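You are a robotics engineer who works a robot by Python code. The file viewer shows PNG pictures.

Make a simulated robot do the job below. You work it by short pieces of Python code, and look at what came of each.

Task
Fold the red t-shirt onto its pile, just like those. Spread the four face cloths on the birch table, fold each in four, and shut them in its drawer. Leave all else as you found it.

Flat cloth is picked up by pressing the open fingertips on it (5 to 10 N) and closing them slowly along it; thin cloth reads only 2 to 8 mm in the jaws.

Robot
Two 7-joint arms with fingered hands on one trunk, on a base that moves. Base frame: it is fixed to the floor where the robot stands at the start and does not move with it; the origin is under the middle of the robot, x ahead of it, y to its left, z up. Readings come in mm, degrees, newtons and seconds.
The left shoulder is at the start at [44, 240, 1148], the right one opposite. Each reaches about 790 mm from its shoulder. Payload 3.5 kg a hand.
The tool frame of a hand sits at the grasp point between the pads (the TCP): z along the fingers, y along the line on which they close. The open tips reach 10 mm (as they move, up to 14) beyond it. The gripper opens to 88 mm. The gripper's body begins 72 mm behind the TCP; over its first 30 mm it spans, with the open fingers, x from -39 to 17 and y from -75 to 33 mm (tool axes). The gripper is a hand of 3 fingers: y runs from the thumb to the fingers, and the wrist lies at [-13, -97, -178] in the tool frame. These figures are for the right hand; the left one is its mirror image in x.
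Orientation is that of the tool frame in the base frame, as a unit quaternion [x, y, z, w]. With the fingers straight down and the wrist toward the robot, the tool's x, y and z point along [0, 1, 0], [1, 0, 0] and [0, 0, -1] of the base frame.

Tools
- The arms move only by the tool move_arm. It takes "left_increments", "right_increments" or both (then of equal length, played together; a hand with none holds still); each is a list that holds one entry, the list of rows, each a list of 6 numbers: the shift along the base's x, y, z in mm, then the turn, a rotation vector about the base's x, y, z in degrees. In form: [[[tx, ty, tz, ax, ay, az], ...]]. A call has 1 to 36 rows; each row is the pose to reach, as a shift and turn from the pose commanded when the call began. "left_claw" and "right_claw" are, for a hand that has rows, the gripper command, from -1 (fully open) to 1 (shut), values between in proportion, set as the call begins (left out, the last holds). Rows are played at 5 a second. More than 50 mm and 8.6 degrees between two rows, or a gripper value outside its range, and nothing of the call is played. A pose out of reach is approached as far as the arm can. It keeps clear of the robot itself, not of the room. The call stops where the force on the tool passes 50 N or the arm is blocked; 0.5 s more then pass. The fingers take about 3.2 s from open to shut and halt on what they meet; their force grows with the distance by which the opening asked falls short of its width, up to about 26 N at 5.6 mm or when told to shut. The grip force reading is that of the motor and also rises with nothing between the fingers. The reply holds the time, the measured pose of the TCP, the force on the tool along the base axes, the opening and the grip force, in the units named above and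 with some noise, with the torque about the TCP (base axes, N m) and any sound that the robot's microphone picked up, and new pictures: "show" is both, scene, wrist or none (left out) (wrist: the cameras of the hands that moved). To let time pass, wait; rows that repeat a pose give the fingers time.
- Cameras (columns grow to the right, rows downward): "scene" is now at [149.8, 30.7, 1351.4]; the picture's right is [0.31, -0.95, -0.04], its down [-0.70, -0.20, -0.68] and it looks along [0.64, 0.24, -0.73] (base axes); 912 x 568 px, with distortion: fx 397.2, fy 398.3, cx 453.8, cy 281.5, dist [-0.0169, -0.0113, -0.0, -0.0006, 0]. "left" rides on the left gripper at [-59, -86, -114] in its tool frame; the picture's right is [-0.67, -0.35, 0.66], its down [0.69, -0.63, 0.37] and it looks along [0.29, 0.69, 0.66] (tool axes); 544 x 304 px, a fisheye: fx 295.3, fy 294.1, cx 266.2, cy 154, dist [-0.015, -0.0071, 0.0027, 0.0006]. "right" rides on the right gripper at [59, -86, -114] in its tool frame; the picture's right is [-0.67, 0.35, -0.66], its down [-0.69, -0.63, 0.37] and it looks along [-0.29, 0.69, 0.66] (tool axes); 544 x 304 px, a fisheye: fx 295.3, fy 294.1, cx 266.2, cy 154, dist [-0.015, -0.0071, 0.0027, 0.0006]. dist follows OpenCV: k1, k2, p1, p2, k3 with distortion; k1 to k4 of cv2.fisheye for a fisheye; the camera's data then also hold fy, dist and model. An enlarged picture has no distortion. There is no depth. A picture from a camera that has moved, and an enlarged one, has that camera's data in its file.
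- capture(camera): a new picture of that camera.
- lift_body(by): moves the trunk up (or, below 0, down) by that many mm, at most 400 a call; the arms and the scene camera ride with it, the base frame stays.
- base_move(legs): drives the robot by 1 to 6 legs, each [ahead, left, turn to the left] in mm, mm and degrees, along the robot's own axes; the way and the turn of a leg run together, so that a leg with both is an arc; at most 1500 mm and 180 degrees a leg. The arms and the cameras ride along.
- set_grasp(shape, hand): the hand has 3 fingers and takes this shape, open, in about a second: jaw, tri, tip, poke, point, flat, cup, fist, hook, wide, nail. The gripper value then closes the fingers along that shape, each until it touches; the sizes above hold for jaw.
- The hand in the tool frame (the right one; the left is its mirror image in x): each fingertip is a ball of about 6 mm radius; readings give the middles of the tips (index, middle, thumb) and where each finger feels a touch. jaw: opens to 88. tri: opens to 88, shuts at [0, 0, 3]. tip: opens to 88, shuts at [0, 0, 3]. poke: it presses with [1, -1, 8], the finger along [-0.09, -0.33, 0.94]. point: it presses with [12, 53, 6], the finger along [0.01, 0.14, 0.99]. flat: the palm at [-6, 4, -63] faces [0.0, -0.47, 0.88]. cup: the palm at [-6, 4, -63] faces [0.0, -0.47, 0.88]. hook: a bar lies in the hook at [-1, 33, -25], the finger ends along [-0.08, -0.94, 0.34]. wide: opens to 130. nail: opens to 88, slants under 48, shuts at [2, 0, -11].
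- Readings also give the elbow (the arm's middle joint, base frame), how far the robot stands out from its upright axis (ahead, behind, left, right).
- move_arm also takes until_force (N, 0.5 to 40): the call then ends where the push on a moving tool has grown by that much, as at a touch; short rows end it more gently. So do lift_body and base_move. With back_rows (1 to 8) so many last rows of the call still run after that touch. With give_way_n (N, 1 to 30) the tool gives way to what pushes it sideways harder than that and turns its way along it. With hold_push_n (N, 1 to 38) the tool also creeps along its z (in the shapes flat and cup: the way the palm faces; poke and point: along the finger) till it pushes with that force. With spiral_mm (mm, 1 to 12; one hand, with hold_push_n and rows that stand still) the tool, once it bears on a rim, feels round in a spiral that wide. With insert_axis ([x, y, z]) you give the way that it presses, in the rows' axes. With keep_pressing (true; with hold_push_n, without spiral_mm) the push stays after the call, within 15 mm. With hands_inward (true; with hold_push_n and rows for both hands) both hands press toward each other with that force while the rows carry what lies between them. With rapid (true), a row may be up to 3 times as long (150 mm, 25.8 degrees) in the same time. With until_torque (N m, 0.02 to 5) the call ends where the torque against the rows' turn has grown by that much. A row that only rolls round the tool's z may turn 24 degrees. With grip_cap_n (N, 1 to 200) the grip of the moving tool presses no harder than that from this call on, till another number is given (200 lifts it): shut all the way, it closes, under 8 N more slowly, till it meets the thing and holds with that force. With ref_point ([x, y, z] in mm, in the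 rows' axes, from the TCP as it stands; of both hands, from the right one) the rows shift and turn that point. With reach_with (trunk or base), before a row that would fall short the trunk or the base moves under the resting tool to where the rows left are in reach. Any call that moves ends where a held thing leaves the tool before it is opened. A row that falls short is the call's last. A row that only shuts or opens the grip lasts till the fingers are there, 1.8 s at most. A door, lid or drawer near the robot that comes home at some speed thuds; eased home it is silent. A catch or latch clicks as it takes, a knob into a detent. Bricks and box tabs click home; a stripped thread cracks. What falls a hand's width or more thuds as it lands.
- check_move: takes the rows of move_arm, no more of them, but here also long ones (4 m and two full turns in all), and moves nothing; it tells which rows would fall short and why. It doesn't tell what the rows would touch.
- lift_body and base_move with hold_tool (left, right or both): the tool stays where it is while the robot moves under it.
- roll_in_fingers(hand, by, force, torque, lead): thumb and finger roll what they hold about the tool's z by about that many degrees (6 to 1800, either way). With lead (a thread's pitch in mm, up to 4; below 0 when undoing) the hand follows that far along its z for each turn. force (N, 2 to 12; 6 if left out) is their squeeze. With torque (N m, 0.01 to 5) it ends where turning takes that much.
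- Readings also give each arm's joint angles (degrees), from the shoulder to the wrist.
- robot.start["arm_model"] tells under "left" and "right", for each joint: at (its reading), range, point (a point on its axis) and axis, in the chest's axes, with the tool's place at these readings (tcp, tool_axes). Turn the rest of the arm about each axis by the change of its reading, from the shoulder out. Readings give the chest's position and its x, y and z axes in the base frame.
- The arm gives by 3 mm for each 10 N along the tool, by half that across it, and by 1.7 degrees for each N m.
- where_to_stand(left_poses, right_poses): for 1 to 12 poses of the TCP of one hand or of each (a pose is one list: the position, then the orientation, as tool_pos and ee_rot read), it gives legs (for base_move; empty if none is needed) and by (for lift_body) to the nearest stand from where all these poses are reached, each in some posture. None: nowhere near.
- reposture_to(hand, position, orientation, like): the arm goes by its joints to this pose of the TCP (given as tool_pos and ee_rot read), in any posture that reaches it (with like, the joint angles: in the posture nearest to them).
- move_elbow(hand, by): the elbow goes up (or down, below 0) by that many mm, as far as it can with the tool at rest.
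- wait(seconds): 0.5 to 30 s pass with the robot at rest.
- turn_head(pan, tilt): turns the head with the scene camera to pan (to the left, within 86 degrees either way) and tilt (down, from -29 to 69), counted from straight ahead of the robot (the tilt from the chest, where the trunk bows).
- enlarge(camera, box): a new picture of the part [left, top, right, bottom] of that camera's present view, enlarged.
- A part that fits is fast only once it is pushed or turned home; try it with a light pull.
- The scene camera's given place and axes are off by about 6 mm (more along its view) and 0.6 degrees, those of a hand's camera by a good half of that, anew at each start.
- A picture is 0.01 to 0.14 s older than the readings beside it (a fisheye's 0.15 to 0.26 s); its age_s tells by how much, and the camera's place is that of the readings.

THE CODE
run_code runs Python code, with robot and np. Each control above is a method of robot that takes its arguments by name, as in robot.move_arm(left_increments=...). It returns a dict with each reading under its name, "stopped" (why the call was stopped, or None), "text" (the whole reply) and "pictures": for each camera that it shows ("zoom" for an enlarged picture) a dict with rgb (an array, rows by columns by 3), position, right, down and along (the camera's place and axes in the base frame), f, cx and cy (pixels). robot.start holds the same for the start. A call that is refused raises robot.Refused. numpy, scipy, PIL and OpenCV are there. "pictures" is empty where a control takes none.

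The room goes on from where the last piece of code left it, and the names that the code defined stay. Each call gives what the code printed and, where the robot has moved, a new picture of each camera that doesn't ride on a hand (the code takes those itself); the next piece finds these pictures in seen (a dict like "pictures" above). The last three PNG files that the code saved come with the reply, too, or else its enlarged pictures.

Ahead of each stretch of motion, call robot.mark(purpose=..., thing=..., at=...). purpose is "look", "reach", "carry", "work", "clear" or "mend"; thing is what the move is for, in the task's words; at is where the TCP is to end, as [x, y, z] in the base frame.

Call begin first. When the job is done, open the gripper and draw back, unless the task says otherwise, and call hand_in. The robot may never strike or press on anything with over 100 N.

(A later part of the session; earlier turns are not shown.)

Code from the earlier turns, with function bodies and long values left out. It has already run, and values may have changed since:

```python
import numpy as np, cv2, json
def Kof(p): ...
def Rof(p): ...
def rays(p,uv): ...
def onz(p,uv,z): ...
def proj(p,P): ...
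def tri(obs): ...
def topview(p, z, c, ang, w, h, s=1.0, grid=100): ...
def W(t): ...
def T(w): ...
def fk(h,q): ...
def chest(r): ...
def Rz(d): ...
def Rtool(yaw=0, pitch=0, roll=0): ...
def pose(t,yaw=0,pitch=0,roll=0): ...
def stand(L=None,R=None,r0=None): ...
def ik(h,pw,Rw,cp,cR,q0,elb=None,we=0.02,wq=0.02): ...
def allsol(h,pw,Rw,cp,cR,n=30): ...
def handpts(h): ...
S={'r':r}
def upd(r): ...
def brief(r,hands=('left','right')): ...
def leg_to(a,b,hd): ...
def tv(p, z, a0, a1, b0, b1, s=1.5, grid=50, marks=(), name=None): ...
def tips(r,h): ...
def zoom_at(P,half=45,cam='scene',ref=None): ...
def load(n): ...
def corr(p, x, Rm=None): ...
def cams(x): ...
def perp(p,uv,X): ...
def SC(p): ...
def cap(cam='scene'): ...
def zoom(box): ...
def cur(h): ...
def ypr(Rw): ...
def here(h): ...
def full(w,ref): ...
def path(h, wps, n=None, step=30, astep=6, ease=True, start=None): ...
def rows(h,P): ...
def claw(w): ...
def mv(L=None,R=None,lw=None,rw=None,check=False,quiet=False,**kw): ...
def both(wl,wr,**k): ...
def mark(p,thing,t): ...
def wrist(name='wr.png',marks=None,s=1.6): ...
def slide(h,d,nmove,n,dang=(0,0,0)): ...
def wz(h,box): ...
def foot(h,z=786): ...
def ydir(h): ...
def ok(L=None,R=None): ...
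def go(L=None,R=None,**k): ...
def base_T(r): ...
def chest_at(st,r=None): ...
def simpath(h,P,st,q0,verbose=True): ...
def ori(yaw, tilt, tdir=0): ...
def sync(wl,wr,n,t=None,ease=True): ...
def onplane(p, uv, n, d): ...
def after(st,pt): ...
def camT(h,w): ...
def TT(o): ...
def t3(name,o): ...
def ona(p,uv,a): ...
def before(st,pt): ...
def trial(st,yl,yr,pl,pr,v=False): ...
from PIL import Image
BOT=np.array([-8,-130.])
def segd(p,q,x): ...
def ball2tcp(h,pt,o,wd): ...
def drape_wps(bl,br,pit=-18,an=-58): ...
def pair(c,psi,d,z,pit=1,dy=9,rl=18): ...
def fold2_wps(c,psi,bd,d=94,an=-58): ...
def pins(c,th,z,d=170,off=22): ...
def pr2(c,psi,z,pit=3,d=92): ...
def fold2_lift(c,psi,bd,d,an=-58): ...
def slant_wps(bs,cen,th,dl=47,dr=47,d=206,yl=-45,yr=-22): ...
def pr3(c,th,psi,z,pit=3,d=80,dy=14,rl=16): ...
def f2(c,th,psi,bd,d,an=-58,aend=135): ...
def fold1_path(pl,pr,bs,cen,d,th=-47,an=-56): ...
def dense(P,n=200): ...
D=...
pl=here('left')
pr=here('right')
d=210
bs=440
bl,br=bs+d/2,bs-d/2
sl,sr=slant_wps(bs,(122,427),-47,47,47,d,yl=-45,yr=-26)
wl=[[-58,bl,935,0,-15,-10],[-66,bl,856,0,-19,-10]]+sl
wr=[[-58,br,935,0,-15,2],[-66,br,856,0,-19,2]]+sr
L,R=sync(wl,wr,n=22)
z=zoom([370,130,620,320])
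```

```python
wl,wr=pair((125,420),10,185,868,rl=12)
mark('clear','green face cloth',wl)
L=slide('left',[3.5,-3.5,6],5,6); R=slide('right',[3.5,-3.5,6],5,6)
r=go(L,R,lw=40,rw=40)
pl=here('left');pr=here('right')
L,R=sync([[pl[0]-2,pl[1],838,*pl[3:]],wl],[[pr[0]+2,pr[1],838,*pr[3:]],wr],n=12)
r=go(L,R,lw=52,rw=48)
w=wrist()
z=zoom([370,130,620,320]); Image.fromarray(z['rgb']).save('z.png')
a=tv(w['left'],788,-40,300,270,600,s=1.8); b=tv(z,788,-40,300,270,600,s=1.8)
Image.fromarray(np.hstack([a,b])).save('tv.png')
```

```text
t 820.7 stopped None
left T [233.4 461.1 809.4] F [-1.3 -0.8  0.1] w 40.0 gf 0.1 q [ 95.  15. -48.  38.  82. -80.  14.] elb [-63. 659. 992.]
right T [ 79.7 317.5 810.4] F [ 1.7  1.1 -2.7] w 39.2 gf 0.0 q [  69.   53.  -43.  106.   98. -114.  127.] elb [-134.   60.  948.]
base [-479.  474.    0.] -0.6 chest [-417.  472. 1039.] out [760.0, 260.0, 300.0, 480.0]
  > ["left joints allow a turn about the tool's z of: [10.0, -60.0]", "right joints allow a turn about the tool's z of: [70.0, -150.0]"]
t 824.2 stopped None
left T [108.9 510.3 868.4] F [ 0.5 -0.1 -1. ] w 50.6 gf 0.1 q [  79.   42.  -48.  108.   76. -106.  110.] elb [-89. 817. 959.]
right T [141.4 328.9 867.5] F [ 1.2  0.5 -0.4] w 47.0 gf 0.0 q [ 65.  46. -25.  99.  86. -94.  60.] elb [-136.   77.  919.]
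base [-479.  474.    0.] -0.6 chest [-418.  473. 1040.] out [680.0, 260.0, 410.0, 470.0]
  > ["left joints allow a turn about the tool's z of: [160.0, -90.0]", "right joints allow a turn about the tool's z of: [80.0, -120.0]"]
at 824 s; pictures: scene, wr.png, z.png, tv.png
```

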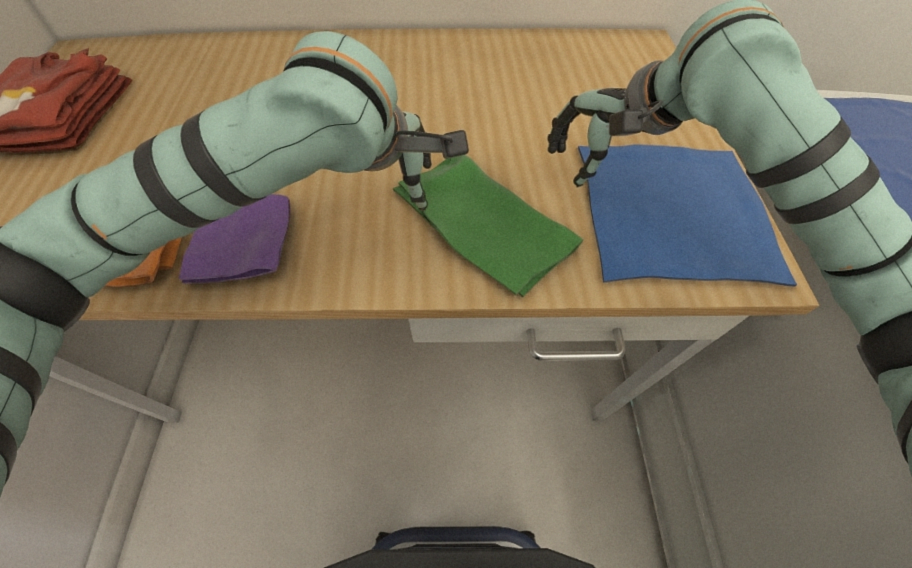

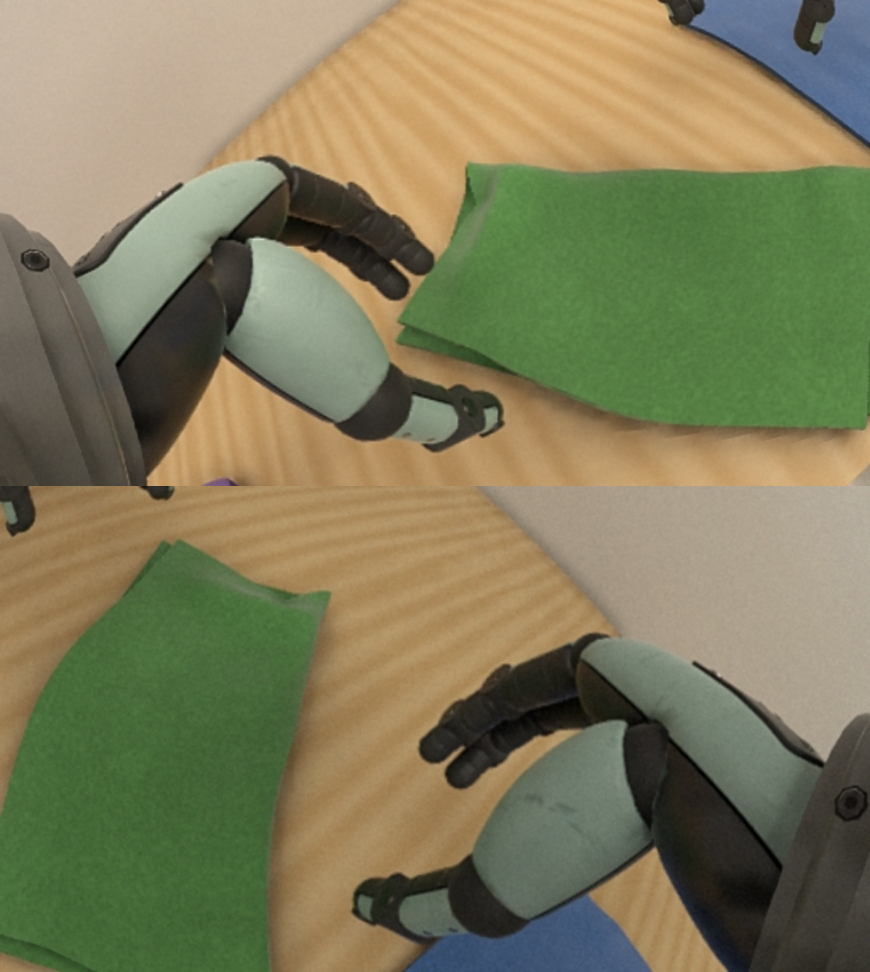

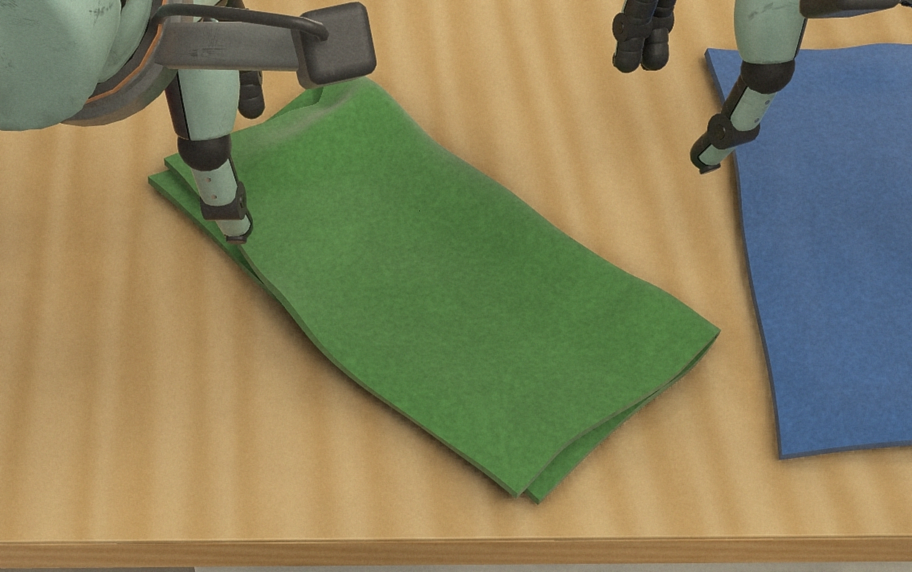

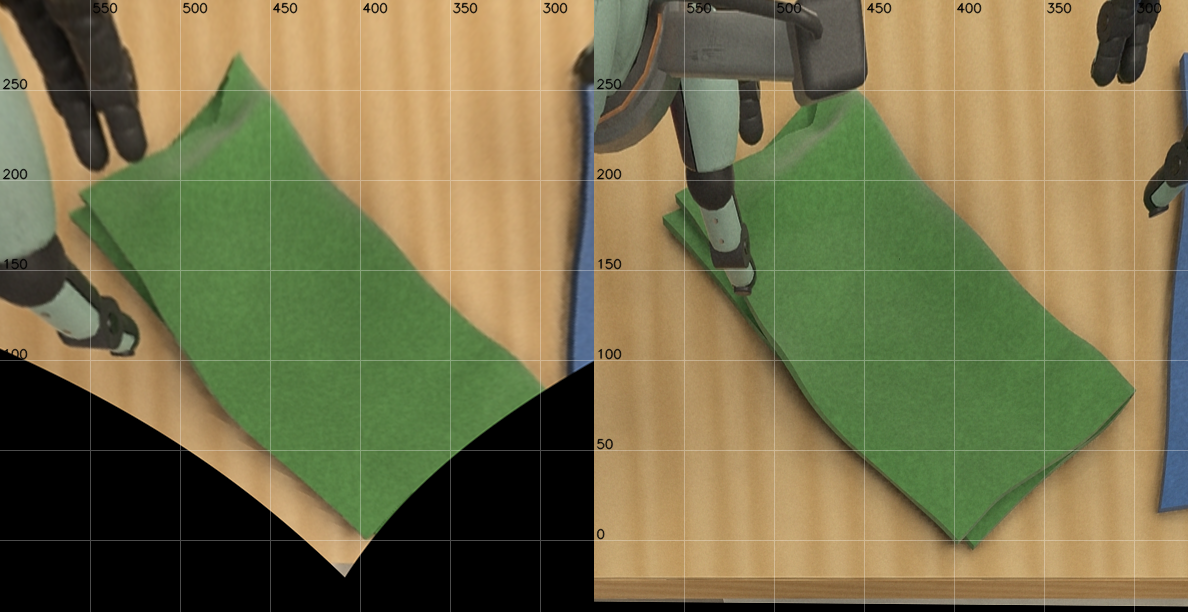

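```python
cg=(123.4,429.3); th=42; psi=42; dd=82
hl,hr=pr3(cg,th,psi,842,3,dd); dl,dr=pr3(cg,th,psi,805,3,dd)
mark('reach','green face cloth',dl)
L,R=sync([hl,dl],[hr,dr],n=12)
r=go(L,R,lw=54,rw=44)
mark('work','green face cloth',dl)
r=mv(slide('left',[0,0,0],1,6),slide('right',[0,0,0],1,6),hold_push_n=9)
w=wrist('a.png')
r=mv(slide('left',[0,0,0],1,11),slide('right',[0,0,0],1,11),lw=0,rw=0,hold_push_n=9)
w=wrist('wr.png')
z2=wz('right',[60,40,240,220]); z3=wz('left',[220,130,400,304])
Image.fromarray(np.hstack([cv2.resize(z2['rgb'],(540,540)),cv2.resize(z3['rgb'],(540,540))])).save('z2.png')
```

```text
t 827.2 stopped None
left T [ 95.8 460.1 805.3] F [-0.1 -0.6 -0.7] w 53.1 gf 0.0 q [  82.   28.  -62.  101.   72. -125.  154.] elb [-77. 744. 937.]
right T [151.1 399.1 805. ] F [ 1.8  1.5 -1.3] w 44.3 gf 0.1 q [ 69.  31. -25.  73. 103. -91.   9.] elb [-110.  151.  898.]
base [-479.  474.    0.] -0.6 chest [-418.  473. 1039.] out [680.0, 260.0, 330.0, 400.0]
  > ["left joints allow a turn about the tool's z of: [90.0, -10.0]", "right joints allow a turn about the tool's z of: [150.0, -40.0]"]
t 828.6 stopped None
left T [ 97.1 458.1 795.8] F [-0.5  3.2  7.5] w 53.3 gf 0.1 q [  81.   27.  -63.  100.   69. -122.  153.] elb [-79. 742. 932.]
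right T [148.3 401.  795.7] F [ 4.9 -1.   7.9] w 44.3 gf 0.0 q [ 68.  31. -26.  72. 102. -90.   8.] elb [-111.  153.  893.]
base [-479.  474.    0.] -0.6 chest [-420.  473. 1040.] out [680.0, 260.0, 330.0, 400.0]
  > ["left joints allow a turn about the tool's z of: [90.0, -40.0]", "right joints allow a turn about the tool's z of: [150.0, -50.0]"]
t 833.2 stopped None
left T [ 98.1 456.3 795. ] F [ 4.6 -3.6 11.3] w 0.7 gf 25.9 q [  81.   27.  -63.   99.   68. -122.  153.] elb [-79. 741. 931.]
right T [147.2 402.8 795.8] F [0.5 2.4 9.6] w 0.2 gf 25.8 q [ 68.  31. -26.  72. 102. -90.   8.] elb [-112.  154.  892.]
base [-479.  474.    0.] -0.6 chest [-421.  473. 1040.] out [670.0, 260.0, 320.0, 400.0]
  > ["left joints allow a turn about the tool's z of: [90.0, -40.0]", "right joints allow a turn about the tool's z of: [150.0, -50.0]"]
at 833 s; pictures: scene, a.png, wr.png, z2.png
```

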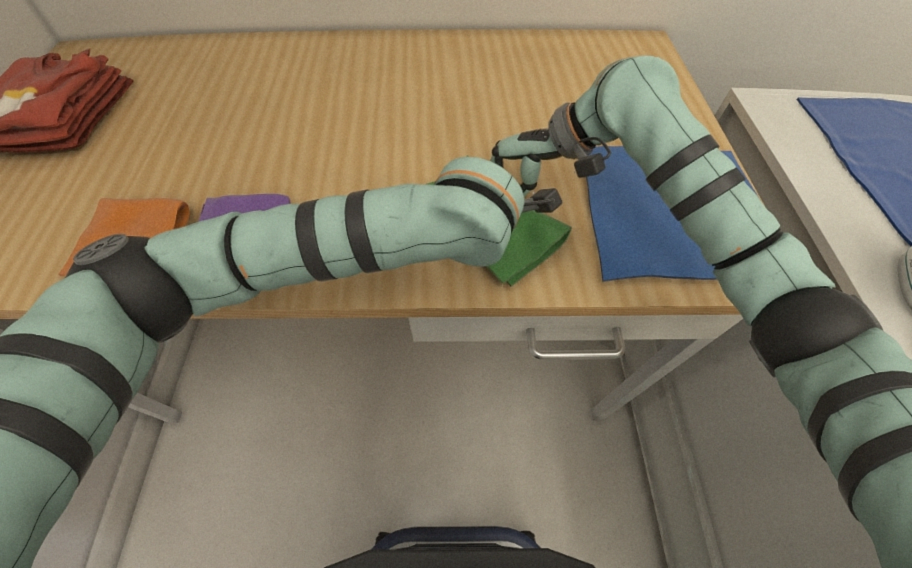

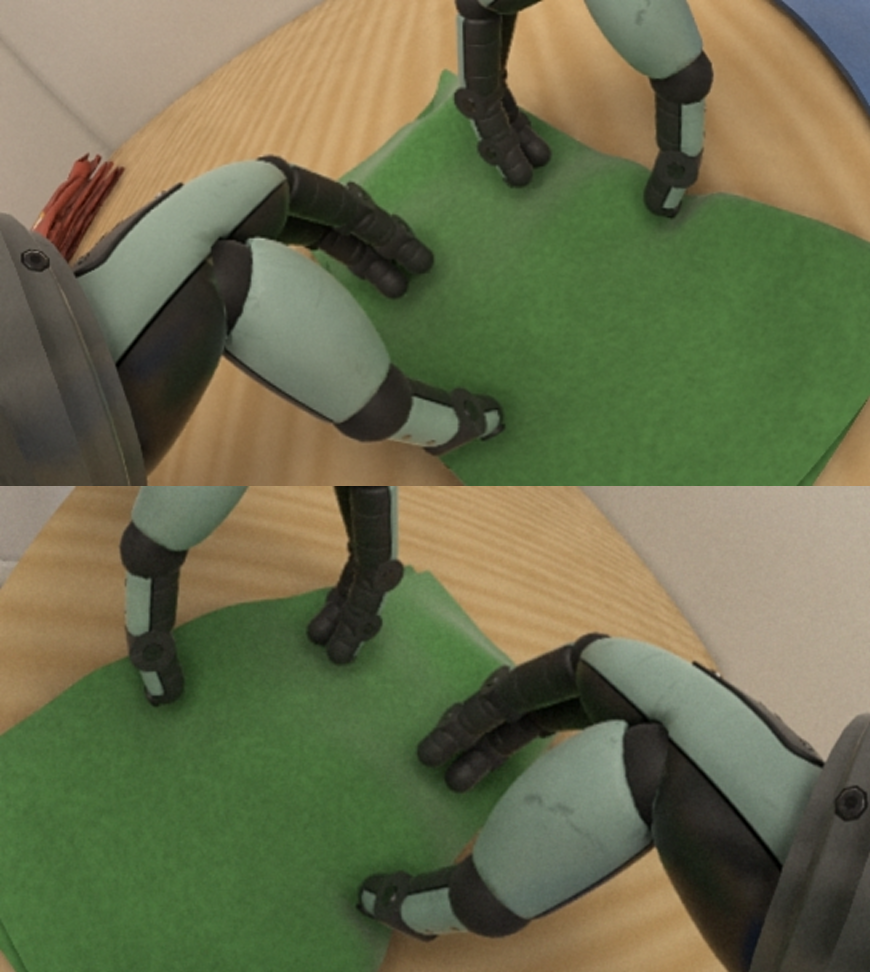

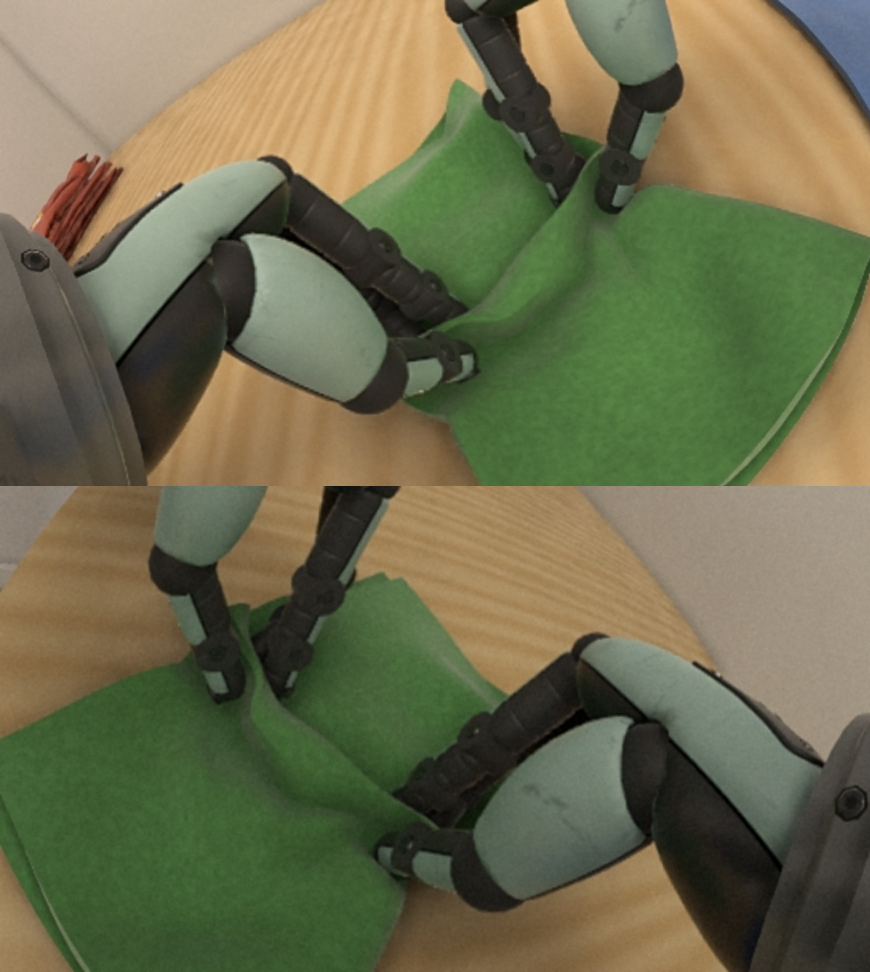

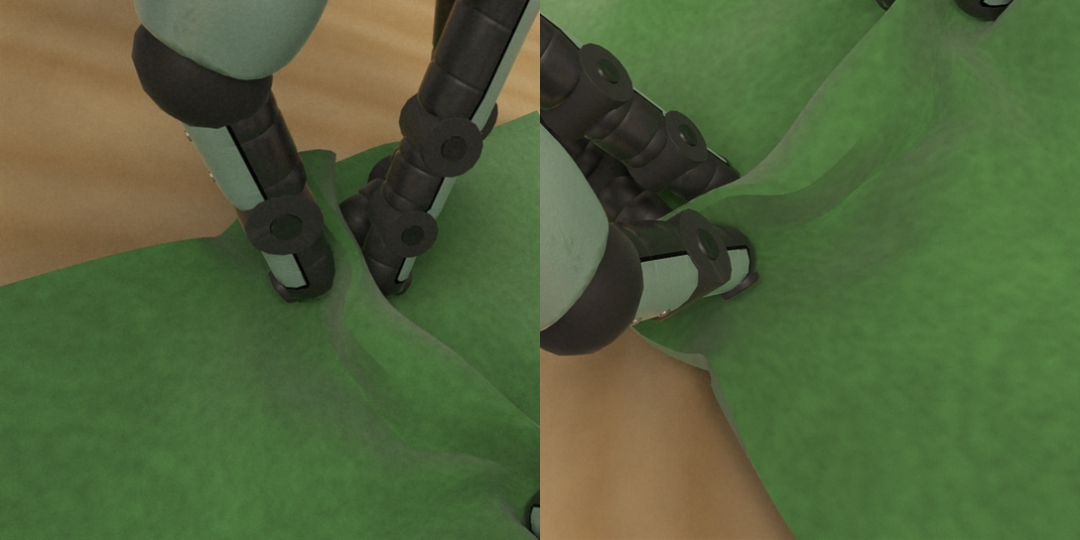

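```python
pl=here('left');pr=here('right'); cn=(pl[:2]+pr[:2])/2; v=pl[:2]-pr[:2]; dn=np.linalg.norm(v); thn=np.degrees(np.arctan2(-v[0],v[1])); print(cn,dn,thn)
def f2b(c,th,psi,bd,d,aend=135):
    lift=[pr3((c[0]-4,c[1]),th,psi,855,2,d),pr3((c[0]*0.6,(c[1]*2+bd)/3),th*0.65,psi*0.65,925,-4,d),pr3((-5,bd),th*0.2,psi*0.2,935,-13,d),pr3((-88,bd),0,0,905,-24,d),pr3((-92,bd),0,0,845,-26,d)]
    lay=[pr3((-35,bd),0,0,827,-24,d),pr3((15,bd),0,0,820,-24,d),pr3((70,bd),0,0,815,-26,d),pr3((aend,bd),0,0,811,-26,d)]
    return lift,lay
lift,lay=f2b(cn,thn,psi,612,dn)
mark('work','green face cloth',lay[-1][0])
L,R=sync([x[0] for x in lift],[x[1] for x in lift],n=20)
ok(L,R)
k=int(np.argmax(L[:,2]>850))+1; print(k,L[:k].round())
r=mv(L[:k],R[:k])
w=wrist('wr.png')
```

```text
[122.62936756 429.53047705] 72.58932428394691 42.58870727254587
4 [[ 98. 456. 810.  28.   3. -15.]
 [ 97. 456. 827.  28.   3. -15.]
 [ 95. 456. 845.  28.   2. -15.]
 [ 92. 458. 864.  28.   2. -16.]]
t 834.4 stopped None
left T [ 93.  457.8 859.9] F [ 2.1 -2.1  0.1] w 0.2 gf 25.2 q [  86.   29.  -58.  103.   83. -132.  158.] elb [-69. 742. 964.]
right T [141.3 402.9 858.9] F [-0.2  1.1 -2.5] w 0.0 gf 26.0 q [ 73.  35. -27.  78. 108. -96.  19.] elb [-99. 142. 925.]
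base [-479.  474.    0.] -0.6 chest [-418.  473. 1039.] out [670.0, 260.0, 330.0, 410.0]
  > ["left joints allow a turn about the tool's z of: [340.0, -10.0]", "right joints allow a turn about the tool's z of: [140.0, -50.0]"]
at 834 s; pictures: scene, wr.png
```

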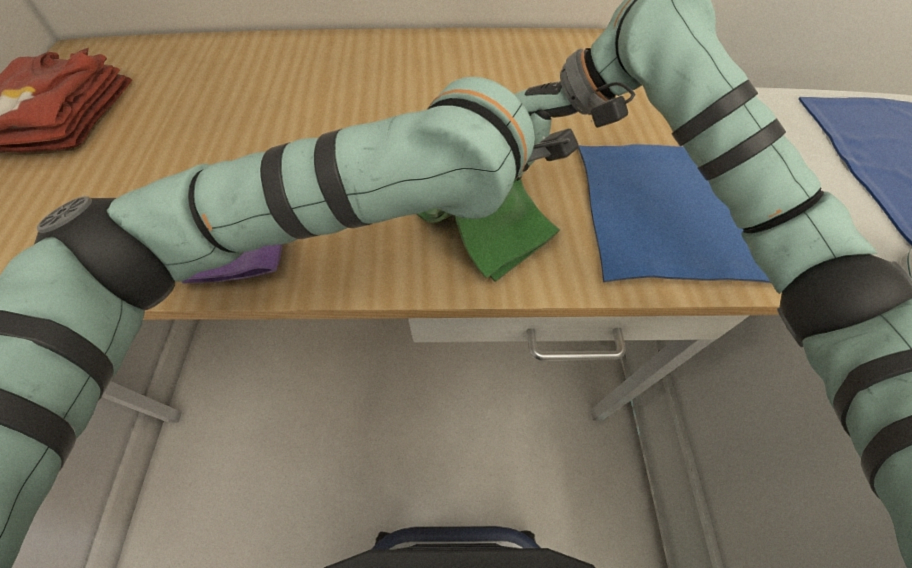

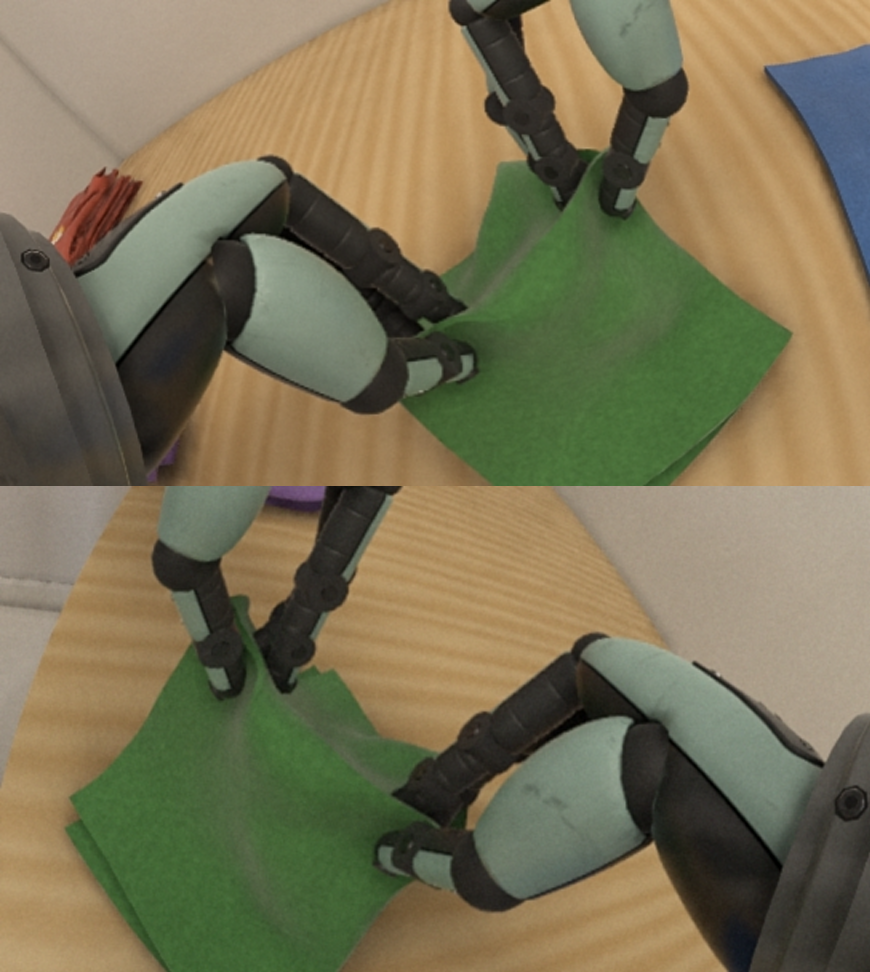

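```python
L,R=sync([x[0] for x in lift[1:]],[x[1] for x in lift[1:]],n=17)
r=go(L,R)
w=wrist('wr.png')
```

```text
t 839.0 stopped None
left T [-91.9 648.7 843.8] F [-0.7 -2.6  0.2] w 0.0 gf 26.1 q [  42.   64.  -14.  136.  118. -112.   98.] elb [-231.  956.  919.]
right T [-91.6 576.3 844.3] F [ 2.7  1.8 -1. ] w 0.0 gf 26.0 q [  88.   27.  -61.  114.   99. -102.  128.] elb [-69. 213. 968.]
base [-479.  474.    0.] -0.6 chest [-419.  474. 1040.] out [480.0, 260.0, 560.0, 320.0]
  > ["left joints allow a turn about the tool's z of: [90.0, -100.0]", "right joints allow a turn about the tool's z of: [80.0, -140.0]"]
at 839 s; pictures: scene, wr.png
```

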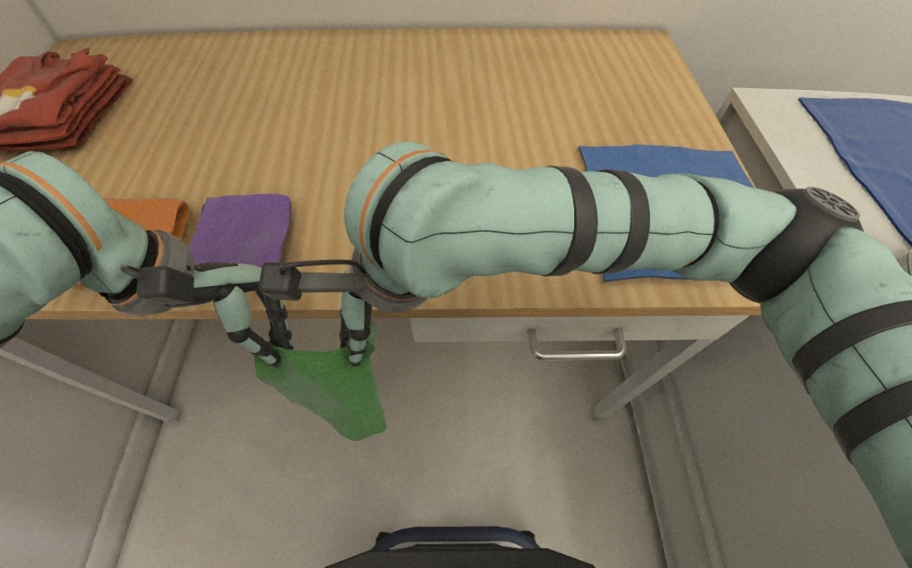

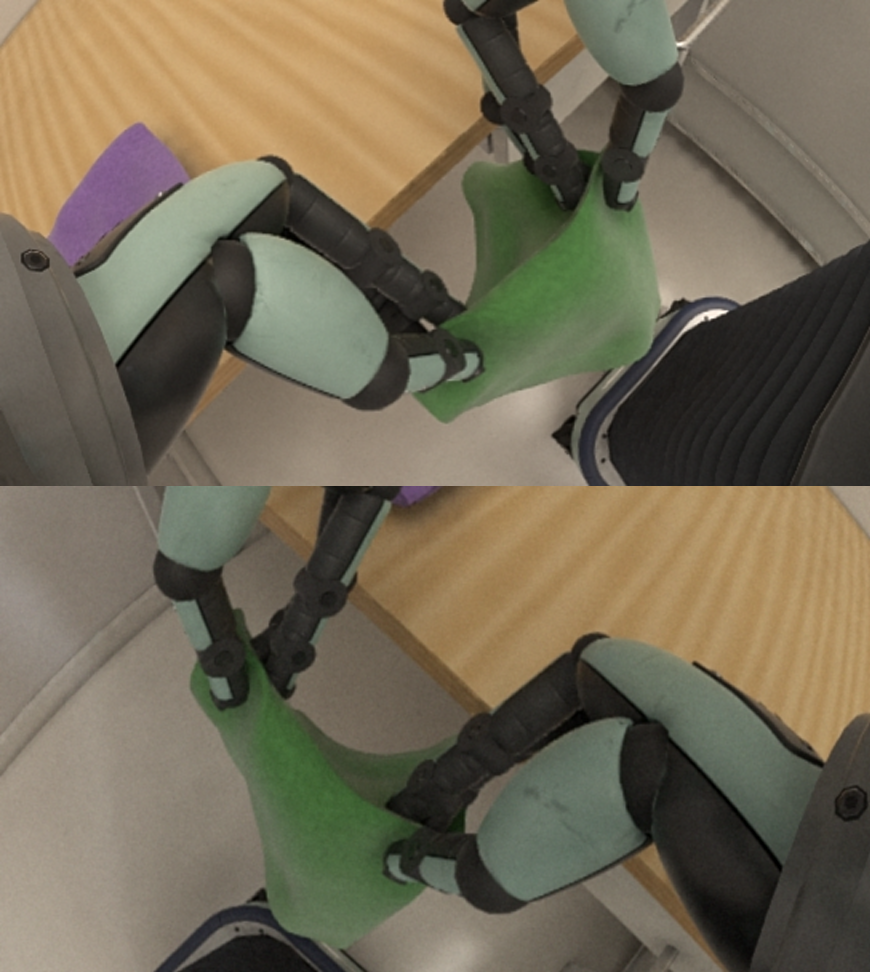

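```python
L,R=sync([x[0] for x in lay],[x[1] for x in lay],n=13)
r=go(L,R)
z=zoom([250,160,460,320]); Image.fromarray(z['rgb']).save('z.png')
```

```text
t 845.8 stopped None
left T [135.4 648.  810.7] F [-0.3 -2.5 -0.4] w 0.0 gf 26.0 q [  66.   40.  -21.   76.  105. -116.   66.] elb [-119.  836.  909.]
right T [135.3 575.2 810.8] F [ 1.7  4.9 -2.6] w 0.0 gf 26.1 q [ 92.  13. -50.  50.  96. -91.  73.] elb [-71. 290. 974.]
base [-479.  474.    0.] -0.6 chest [-417.  474. 1040.] out [680.0, 260.0, 440.0, 300.0]
  > ["left joints allow a turn about the tool's z of: [70.0, -100.0]", "right joints allow a turn about the tool's z of: [30.0, -50.0]"]
at 846 s; pictures: scene, z.png
```

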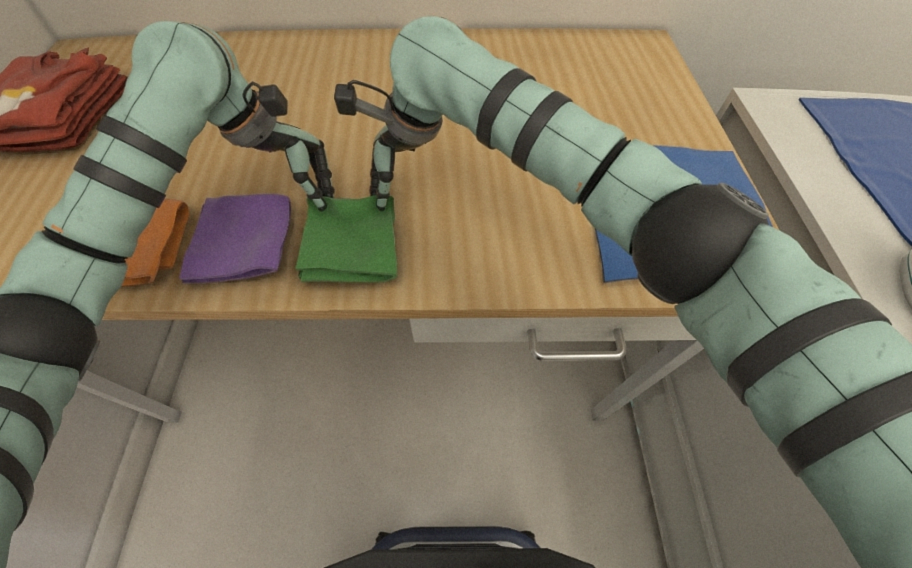

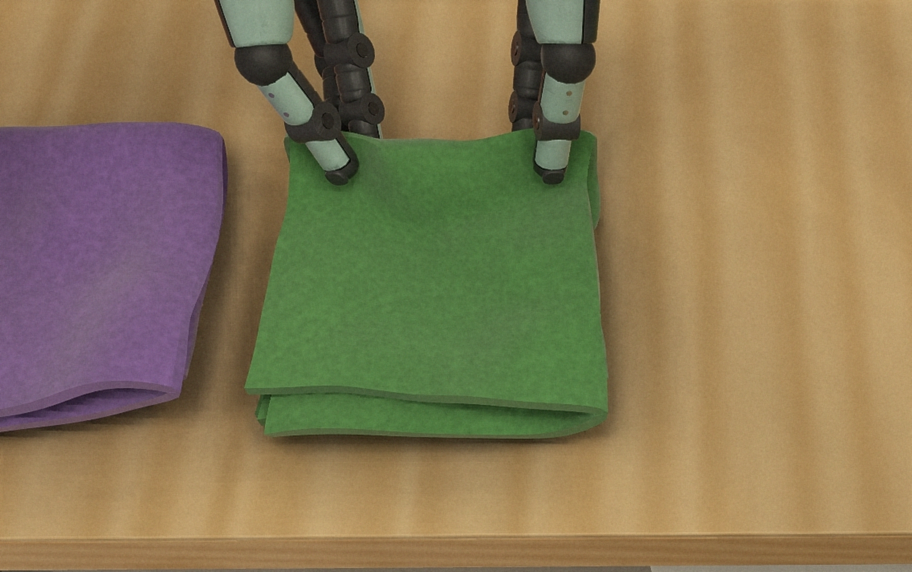

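```python
st=base_T(S['r']); print(BOT)
pl=here('left');pr=here('right')
def segd(p,a,b):
    p,a,b=[np.array(x[:2],float) for x in (p,a,b)]; t=np.clip((p-a)@(b-a)/((b-a)@(b-a)),0,1); return np.linalg.norm(p-a-t*(b-a))
def simclear(h,P,q0=None,st=None,every=2):
    st=base_T(S['r']) if st is None else st
    cp,cR=chest_at(st); q=np.array(S['r'][h+'_joint angles'] if q0 is None else q0,float)
    for i,w_ in enumerate(P):
        q,e,er,pts=ik(h,W(w_[:3]),Rtool(*w_[3:6]),cp,cR,q,wq=0.05)
        if i%every==0 or i==len(P)-1: print(h,np.round(w_),round(e,1),q.round(),'elb',T(pts[3]).round(),'wr',T(pts[5]).round(),'bot',round(segd(BOT,T(pts[3]),T(pts[5]))))
    return q
wl=[[pl[0]+4,pl[1],860,-12,-20,-20],[140,450,885,-4,-6,-12],[148,262,850,0,1,-8],[148,260,800,0,1,-8]]
wr=[[pr[0]+4,pr[1]-3,860,12,-20,20],[138,300,885,4,-6,6],[140,45,850,0,1,-6],[140,43,800,0,1,-6]]
L,R=sync(wl,wr,n=24)
simclear('left',L,every=3); simclear('right',R,every=3)
```

```text
[  -8. -130.]
left [137. 648. 829. -15. -23. -22.] 0.0 [  67.   41.  -20.   78.  105. -116.   67.] elb [-115.  838.  914.] wr [ 132.  730. 1014.] bot 872
left [139. 645. 865. -11. -18. -19.] 0.0 [  68.   43.  -20.   85.  103. -116.   73.] elb [-114.  847.  926.] wr [ 112.  721. 1051.] bot 859
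left [140. 599. 877.  -8. -13. -16.] 0.0 [  71.   40.  -24.   91.   95. -115.   81.] elb [-104.  828.  926.] wr [  93.  668. 1062.] bot 804
left [140. 513. 884.  -6.  -9. -14.] 0.0 [  77.   31.  -31.   91.   85. -114.   91.] elb [-82. 773. 931.] wr [  76.  574. 1066.] bot 709
left [140. 430. 885.  -3.  -5. -11.] 0.0 [  83.   20.  -38.   84.   75. -113.   97.] elb [-70. 707. 943.] wr [  62.  483. 1064.] bot 617
left [144. 342. 878.  -1.  -2.  -9.] 0.0 [  91.    8.  -44.   68.   65. -106.   98.] elb [-73. 629. 966.] wr [  53.  386. 1054.] bot 520
left [147. 277. 863.  -0.   1.  -8.] 0.0 [100.  -4. -48.  47.  58. -94.  95.] elb [-94. 561. 993.] wr [  49.  316. 1036.] bot 449
left [148. 261. 838.   0.   1.  -8.] 0.0 [101.  -9. -50.  38.  55. -86.  93.] elb [-107.  539.  994.] wr [  48.  298. 1011.] bot 432
left [148. 260. 800.   0.   1.  -8.] 0.0 [ 99. -11. -53.  34.  52. -80.  92.] elb [-114.  534.  980.] wr [ 48. 297. 973.] bot 431
right [137. 575. 829.  14. -23.  22.] 0.0 [ 93.  13. -50.  52.  95. -91.  75.] elb [-66. 287. 981.] wr [ 131.  493. 1014.] bot 421
right [139. 565. 865.  11. -18.  19.] 0.0 [ 95.  18. -51.  62.  93. -94.  84.] elb [-61. 268. 996.] wr [ 112.  490. 1052.] bot 401
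right [139. 501. 877.   8. -13.  14.] 0.0 [ 92.  29. -52.  78.  92. -98.  90.] elb [-62. 204. 994.] wr [  92.  437. 1063.] bot 339
right [138. 385. 884.   6.  -9.  10.] 0.0 [  85.   46.  -48.   93.   93. -100.   88.] elb [-88. 111. 994.] wr [  73.  337. 1069.] bot 254
right [138. 273. 885.   3.  -5.   5.] 0.0 [ 77.  61. -43. 100.  92. -97.  79.] elb [-133.   40.  998.] wr [  59.  241. 1069.] bot 211
right [139. 152. 878.   1.  -2.  -1.] 0.0 [ 66.  74. -37. 100.  88. -87.  63.] elb [-190.  -12. 1006.] wr [  47.  141. 1058.] bot 198
right [140.  65. 863.   0.   1.  -5.] 0.0 [ 57.  80. -33.  95.  85. -76.  50.] elb [-226.  -34. 1011.] wr [  41.   68. 1040.] bot 168
right [140.  44. 838.   0.   1.  -6.] 0.0 [ 53.  80. -32.  93.  82. -71.  46.] elb [-234.  -37. 1003.] wr [  40.   50. 1015.] bot 157
right [140.  43. 800.   0.   1.  -6.] 0.0 [ 50.  77. -33.  92.  77. -67.  46.] elb [-235.  -35.  985.] wr [ 40.  49. 976.] bot 157
at 846 s; pictures: none, as the robot has not moved
```

```python
mark('clear','green face cloth',[139,648,860])
L=slide('left',[6,2,6],5,6); R=slide('right',[6,-2,6],5,6)
r=go(L,R,lw=42,rw=42)
pl=here('left');pr=here('right')
wl=[[pl[0]+6,pl[1]+2,862,-12,-20,-20],[142,450,885,-4,-6,-12],[148,262,850,0,1,-8]]
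wr=[[pr[0]+6,pr[1]-5,862,12,-20,20],[140,300,885,4,-6,6],[140,46,850,0,1,-6]]
mark('reach','blue face cloth',[148,260,800])
L,R=sync(wl,wr,n=21)
r=go(L,R,lw=38,rw=38)
w=wrist('wr.png')
z=zoom([150,160,460,320]); Image.fromarray(z['rgb']).save('z.png')
fm=[tuple(x[:2]) for x in np.vstack([foot('left'),foot('right')])]
a=tv(w['left'],784,-20,310,-10,320,s=1.8,marks=fm); b=tv(w['right'],784,-20,310,-10,320,s=1.8,marks=fm)
Image.fromarray(np.hstack([a,b])).save('tv.png')
```

```text
t 847.2 stopped None
left T [141.1 651.  816.5] F [-0.5 -1.5 -0.3] w 42.8 gf 0.2 q [  68.   40.  -21.   74.  106. -116.   65.] elb [-114.  834.  915.]
right T [141.2 573.1 816.3] F [ 1.   2.1 -3.6] w 42.7 gf 0.1 q [ 93.  12. -49.  48.  97. -91.  72.] elb [-70. 293. 979.]
base [-479.  474.    0.] -0.6 chest [-417.  474. 1040.] out [690.0, 260.0, 440.0, 300.0]
  > ["left joints allow a turn about the tool's z of: [70.0, -100.0]", "right joints allow a turn about the tool's z of: [30.0, -50.0]"]
t 852.6 stopped None
left T [148.  263.9 851.5] F [-0.8 -0.  -0.3] w 38.3 gf 0.1 q [103.  -6. -54.  41.  61. -89.  96.] elb [-102.  550. 1006.]
right T [140.  46. 850.] F [ 1.  -0.4 -0.9] w 38.2 gf 0.0 q [ 55.  81. -32.  94.  85. -73.  47.] elb [-236.  -37. 1012.]
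base [-479.  474.    0.] -0.6 chest [-418.  471. 1039.] out [680.0, 260.0, 310.0, 580.0]
  > ["left joints allow a turn about the tool's z of: [70.0, 0.0]", "right joints allow a turn about the tool's z of: [90.0, -100.0]"]
at 853 s; pictures: scene, wr.png, z.png, tv.png
```

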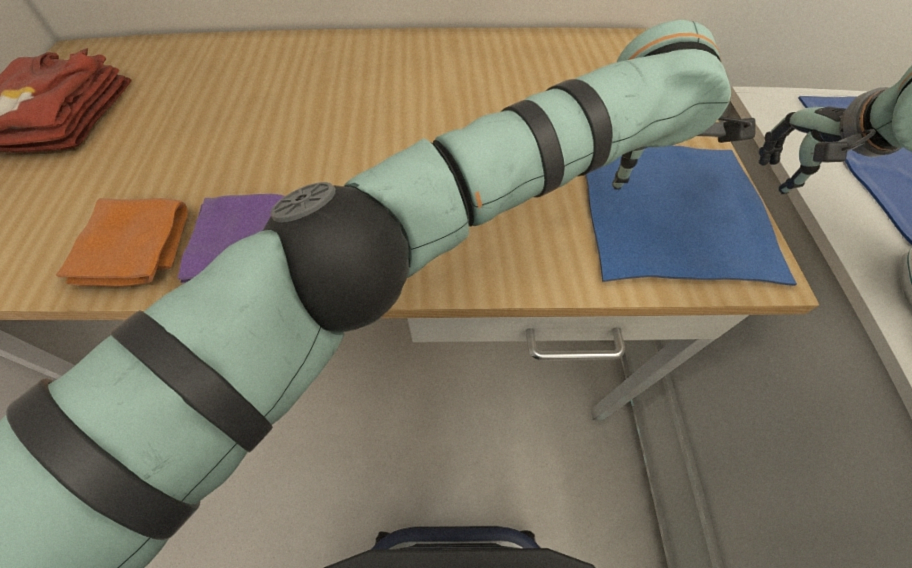

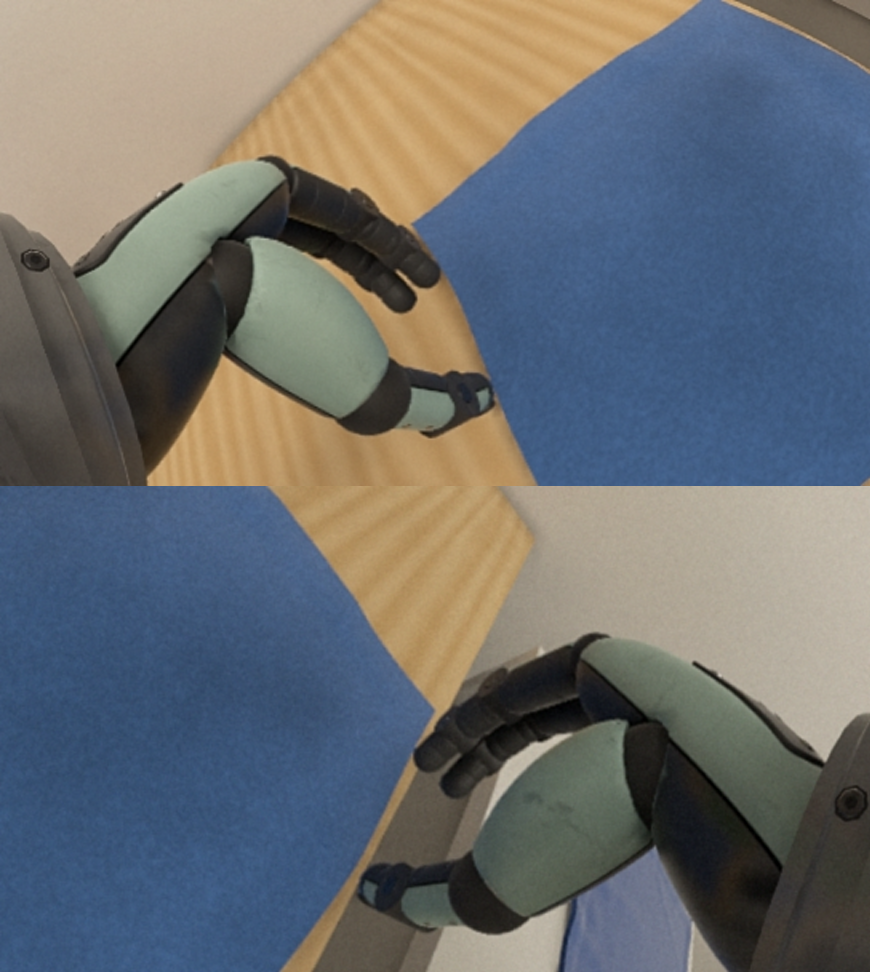

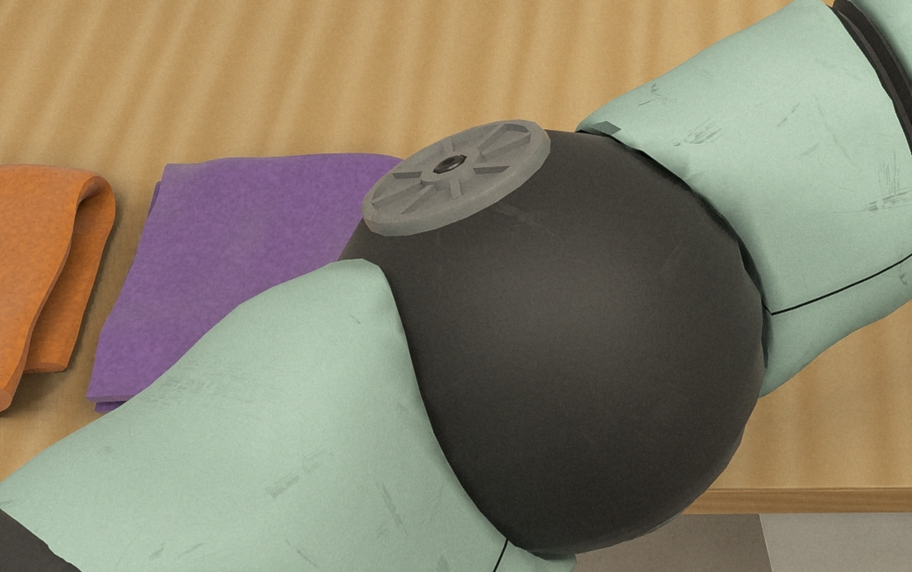

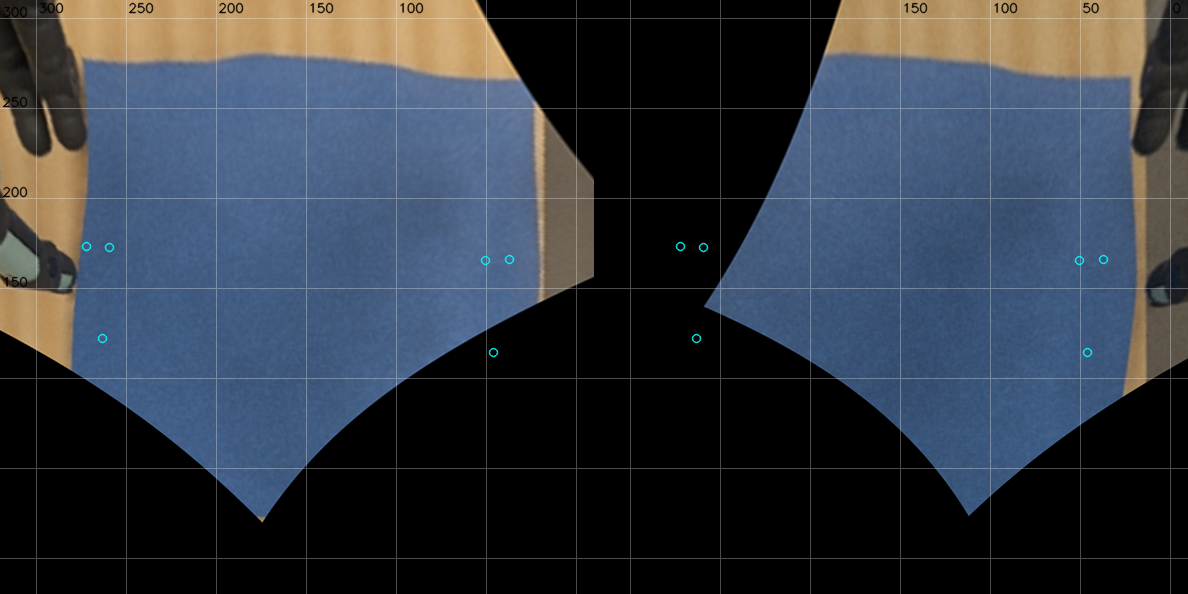

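```python
L,R=sync([[146,258,800,0,1,-8]],[[138,42,800,0,1,-5]],n=5)
r=go(L,R)
mark('work','blue face cloth',[146,258,793])
r=mv(slide('left',[0,0,0],1,5),slide('right',[0,0,0],1,5),hold_push_n=6)
r=mv(slide('left',[0,0,0],1,8),slide('right',[0,0,0],1,8),lw=0,rw=0,hold_push_n=6)
w=wrist('wr.png')
```

```text
t 854.0 stopped None
left T [145.2 257.9 799.7] F [ 1.8 -0.   0.8] w 38.3 gf 0.1 q [104.  -7. -70.  37.  67. -77.  98.] elb [-108.  542. 1000.]
right T [137.8  42.1 800.3] F [ 0.7  1.1 -0.9] w 38.2 gf 0.2 q [ 50.  79. -33.  93.  78. -66.  46.] elb [-241.  -37.  990.]
base [-479.  474.    0.] -0.6 chest [-418.  471. 1039.] out [680.0, 260.0, 320.0, 580.0]
  > ["left joints allow a turn about the tool's z of: [70.0, 0.0]", "right joints allow a turn about the tool's z of: [90.0, -90.0]"]
t 855.3 stopped None
left T [145.1 257.1 792.8] F [2.3 0.5 6.4] w 38.7 gf 0.0 q [104.  -8. -70.  34.  66. -75.  96.] elb [-112.  537.  997.]
right T [138.1  41.5 792.2] F [-0.3 -0.1  5.6] w 38.3 gf 0.0 q [ 49.  78. -33.  92.  77. -65.  45.] elb [-241.  -36.  985.]
base [-479.  474.    0.] -0.6 chest [-420.  472. 1039.] out [680.0, 260.0, 320.0, 570.0]
  > ["left joints allow a turn about the tool's z of: [60.0, 0.0]", "right joints allow a turn about the tool's z of: [90.0, -90.0]"]
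t 859.0 stopped None
left T [145.  256.8 792.8] F [ 0.  -0.8  6. ] w 0.0 gf 26.1 q [104.  -8. -70.  34.  66. -75.  96.] elb [-113.  536.  997.]
right T [137.7  41.2 792.4] F [-2.3 -0.5  6.4] w 0.0 gf 26.1 q [ 49.  78. -33.  92.  77. -65.  45.] elb [-240.  -35.  985.]
base [-479.  474.    0.] -0.6 chest [-420.  471. 1039.] out [660.0, 260.0, 320.0, 570.0]
  > ["left joints allow a turn about the tool's z of: [60.0, 0.0]", "right joints allow a turn about the tool's z of: [90.0, -90.0]"]
at 859 s; pictures: scene, wr.png
```

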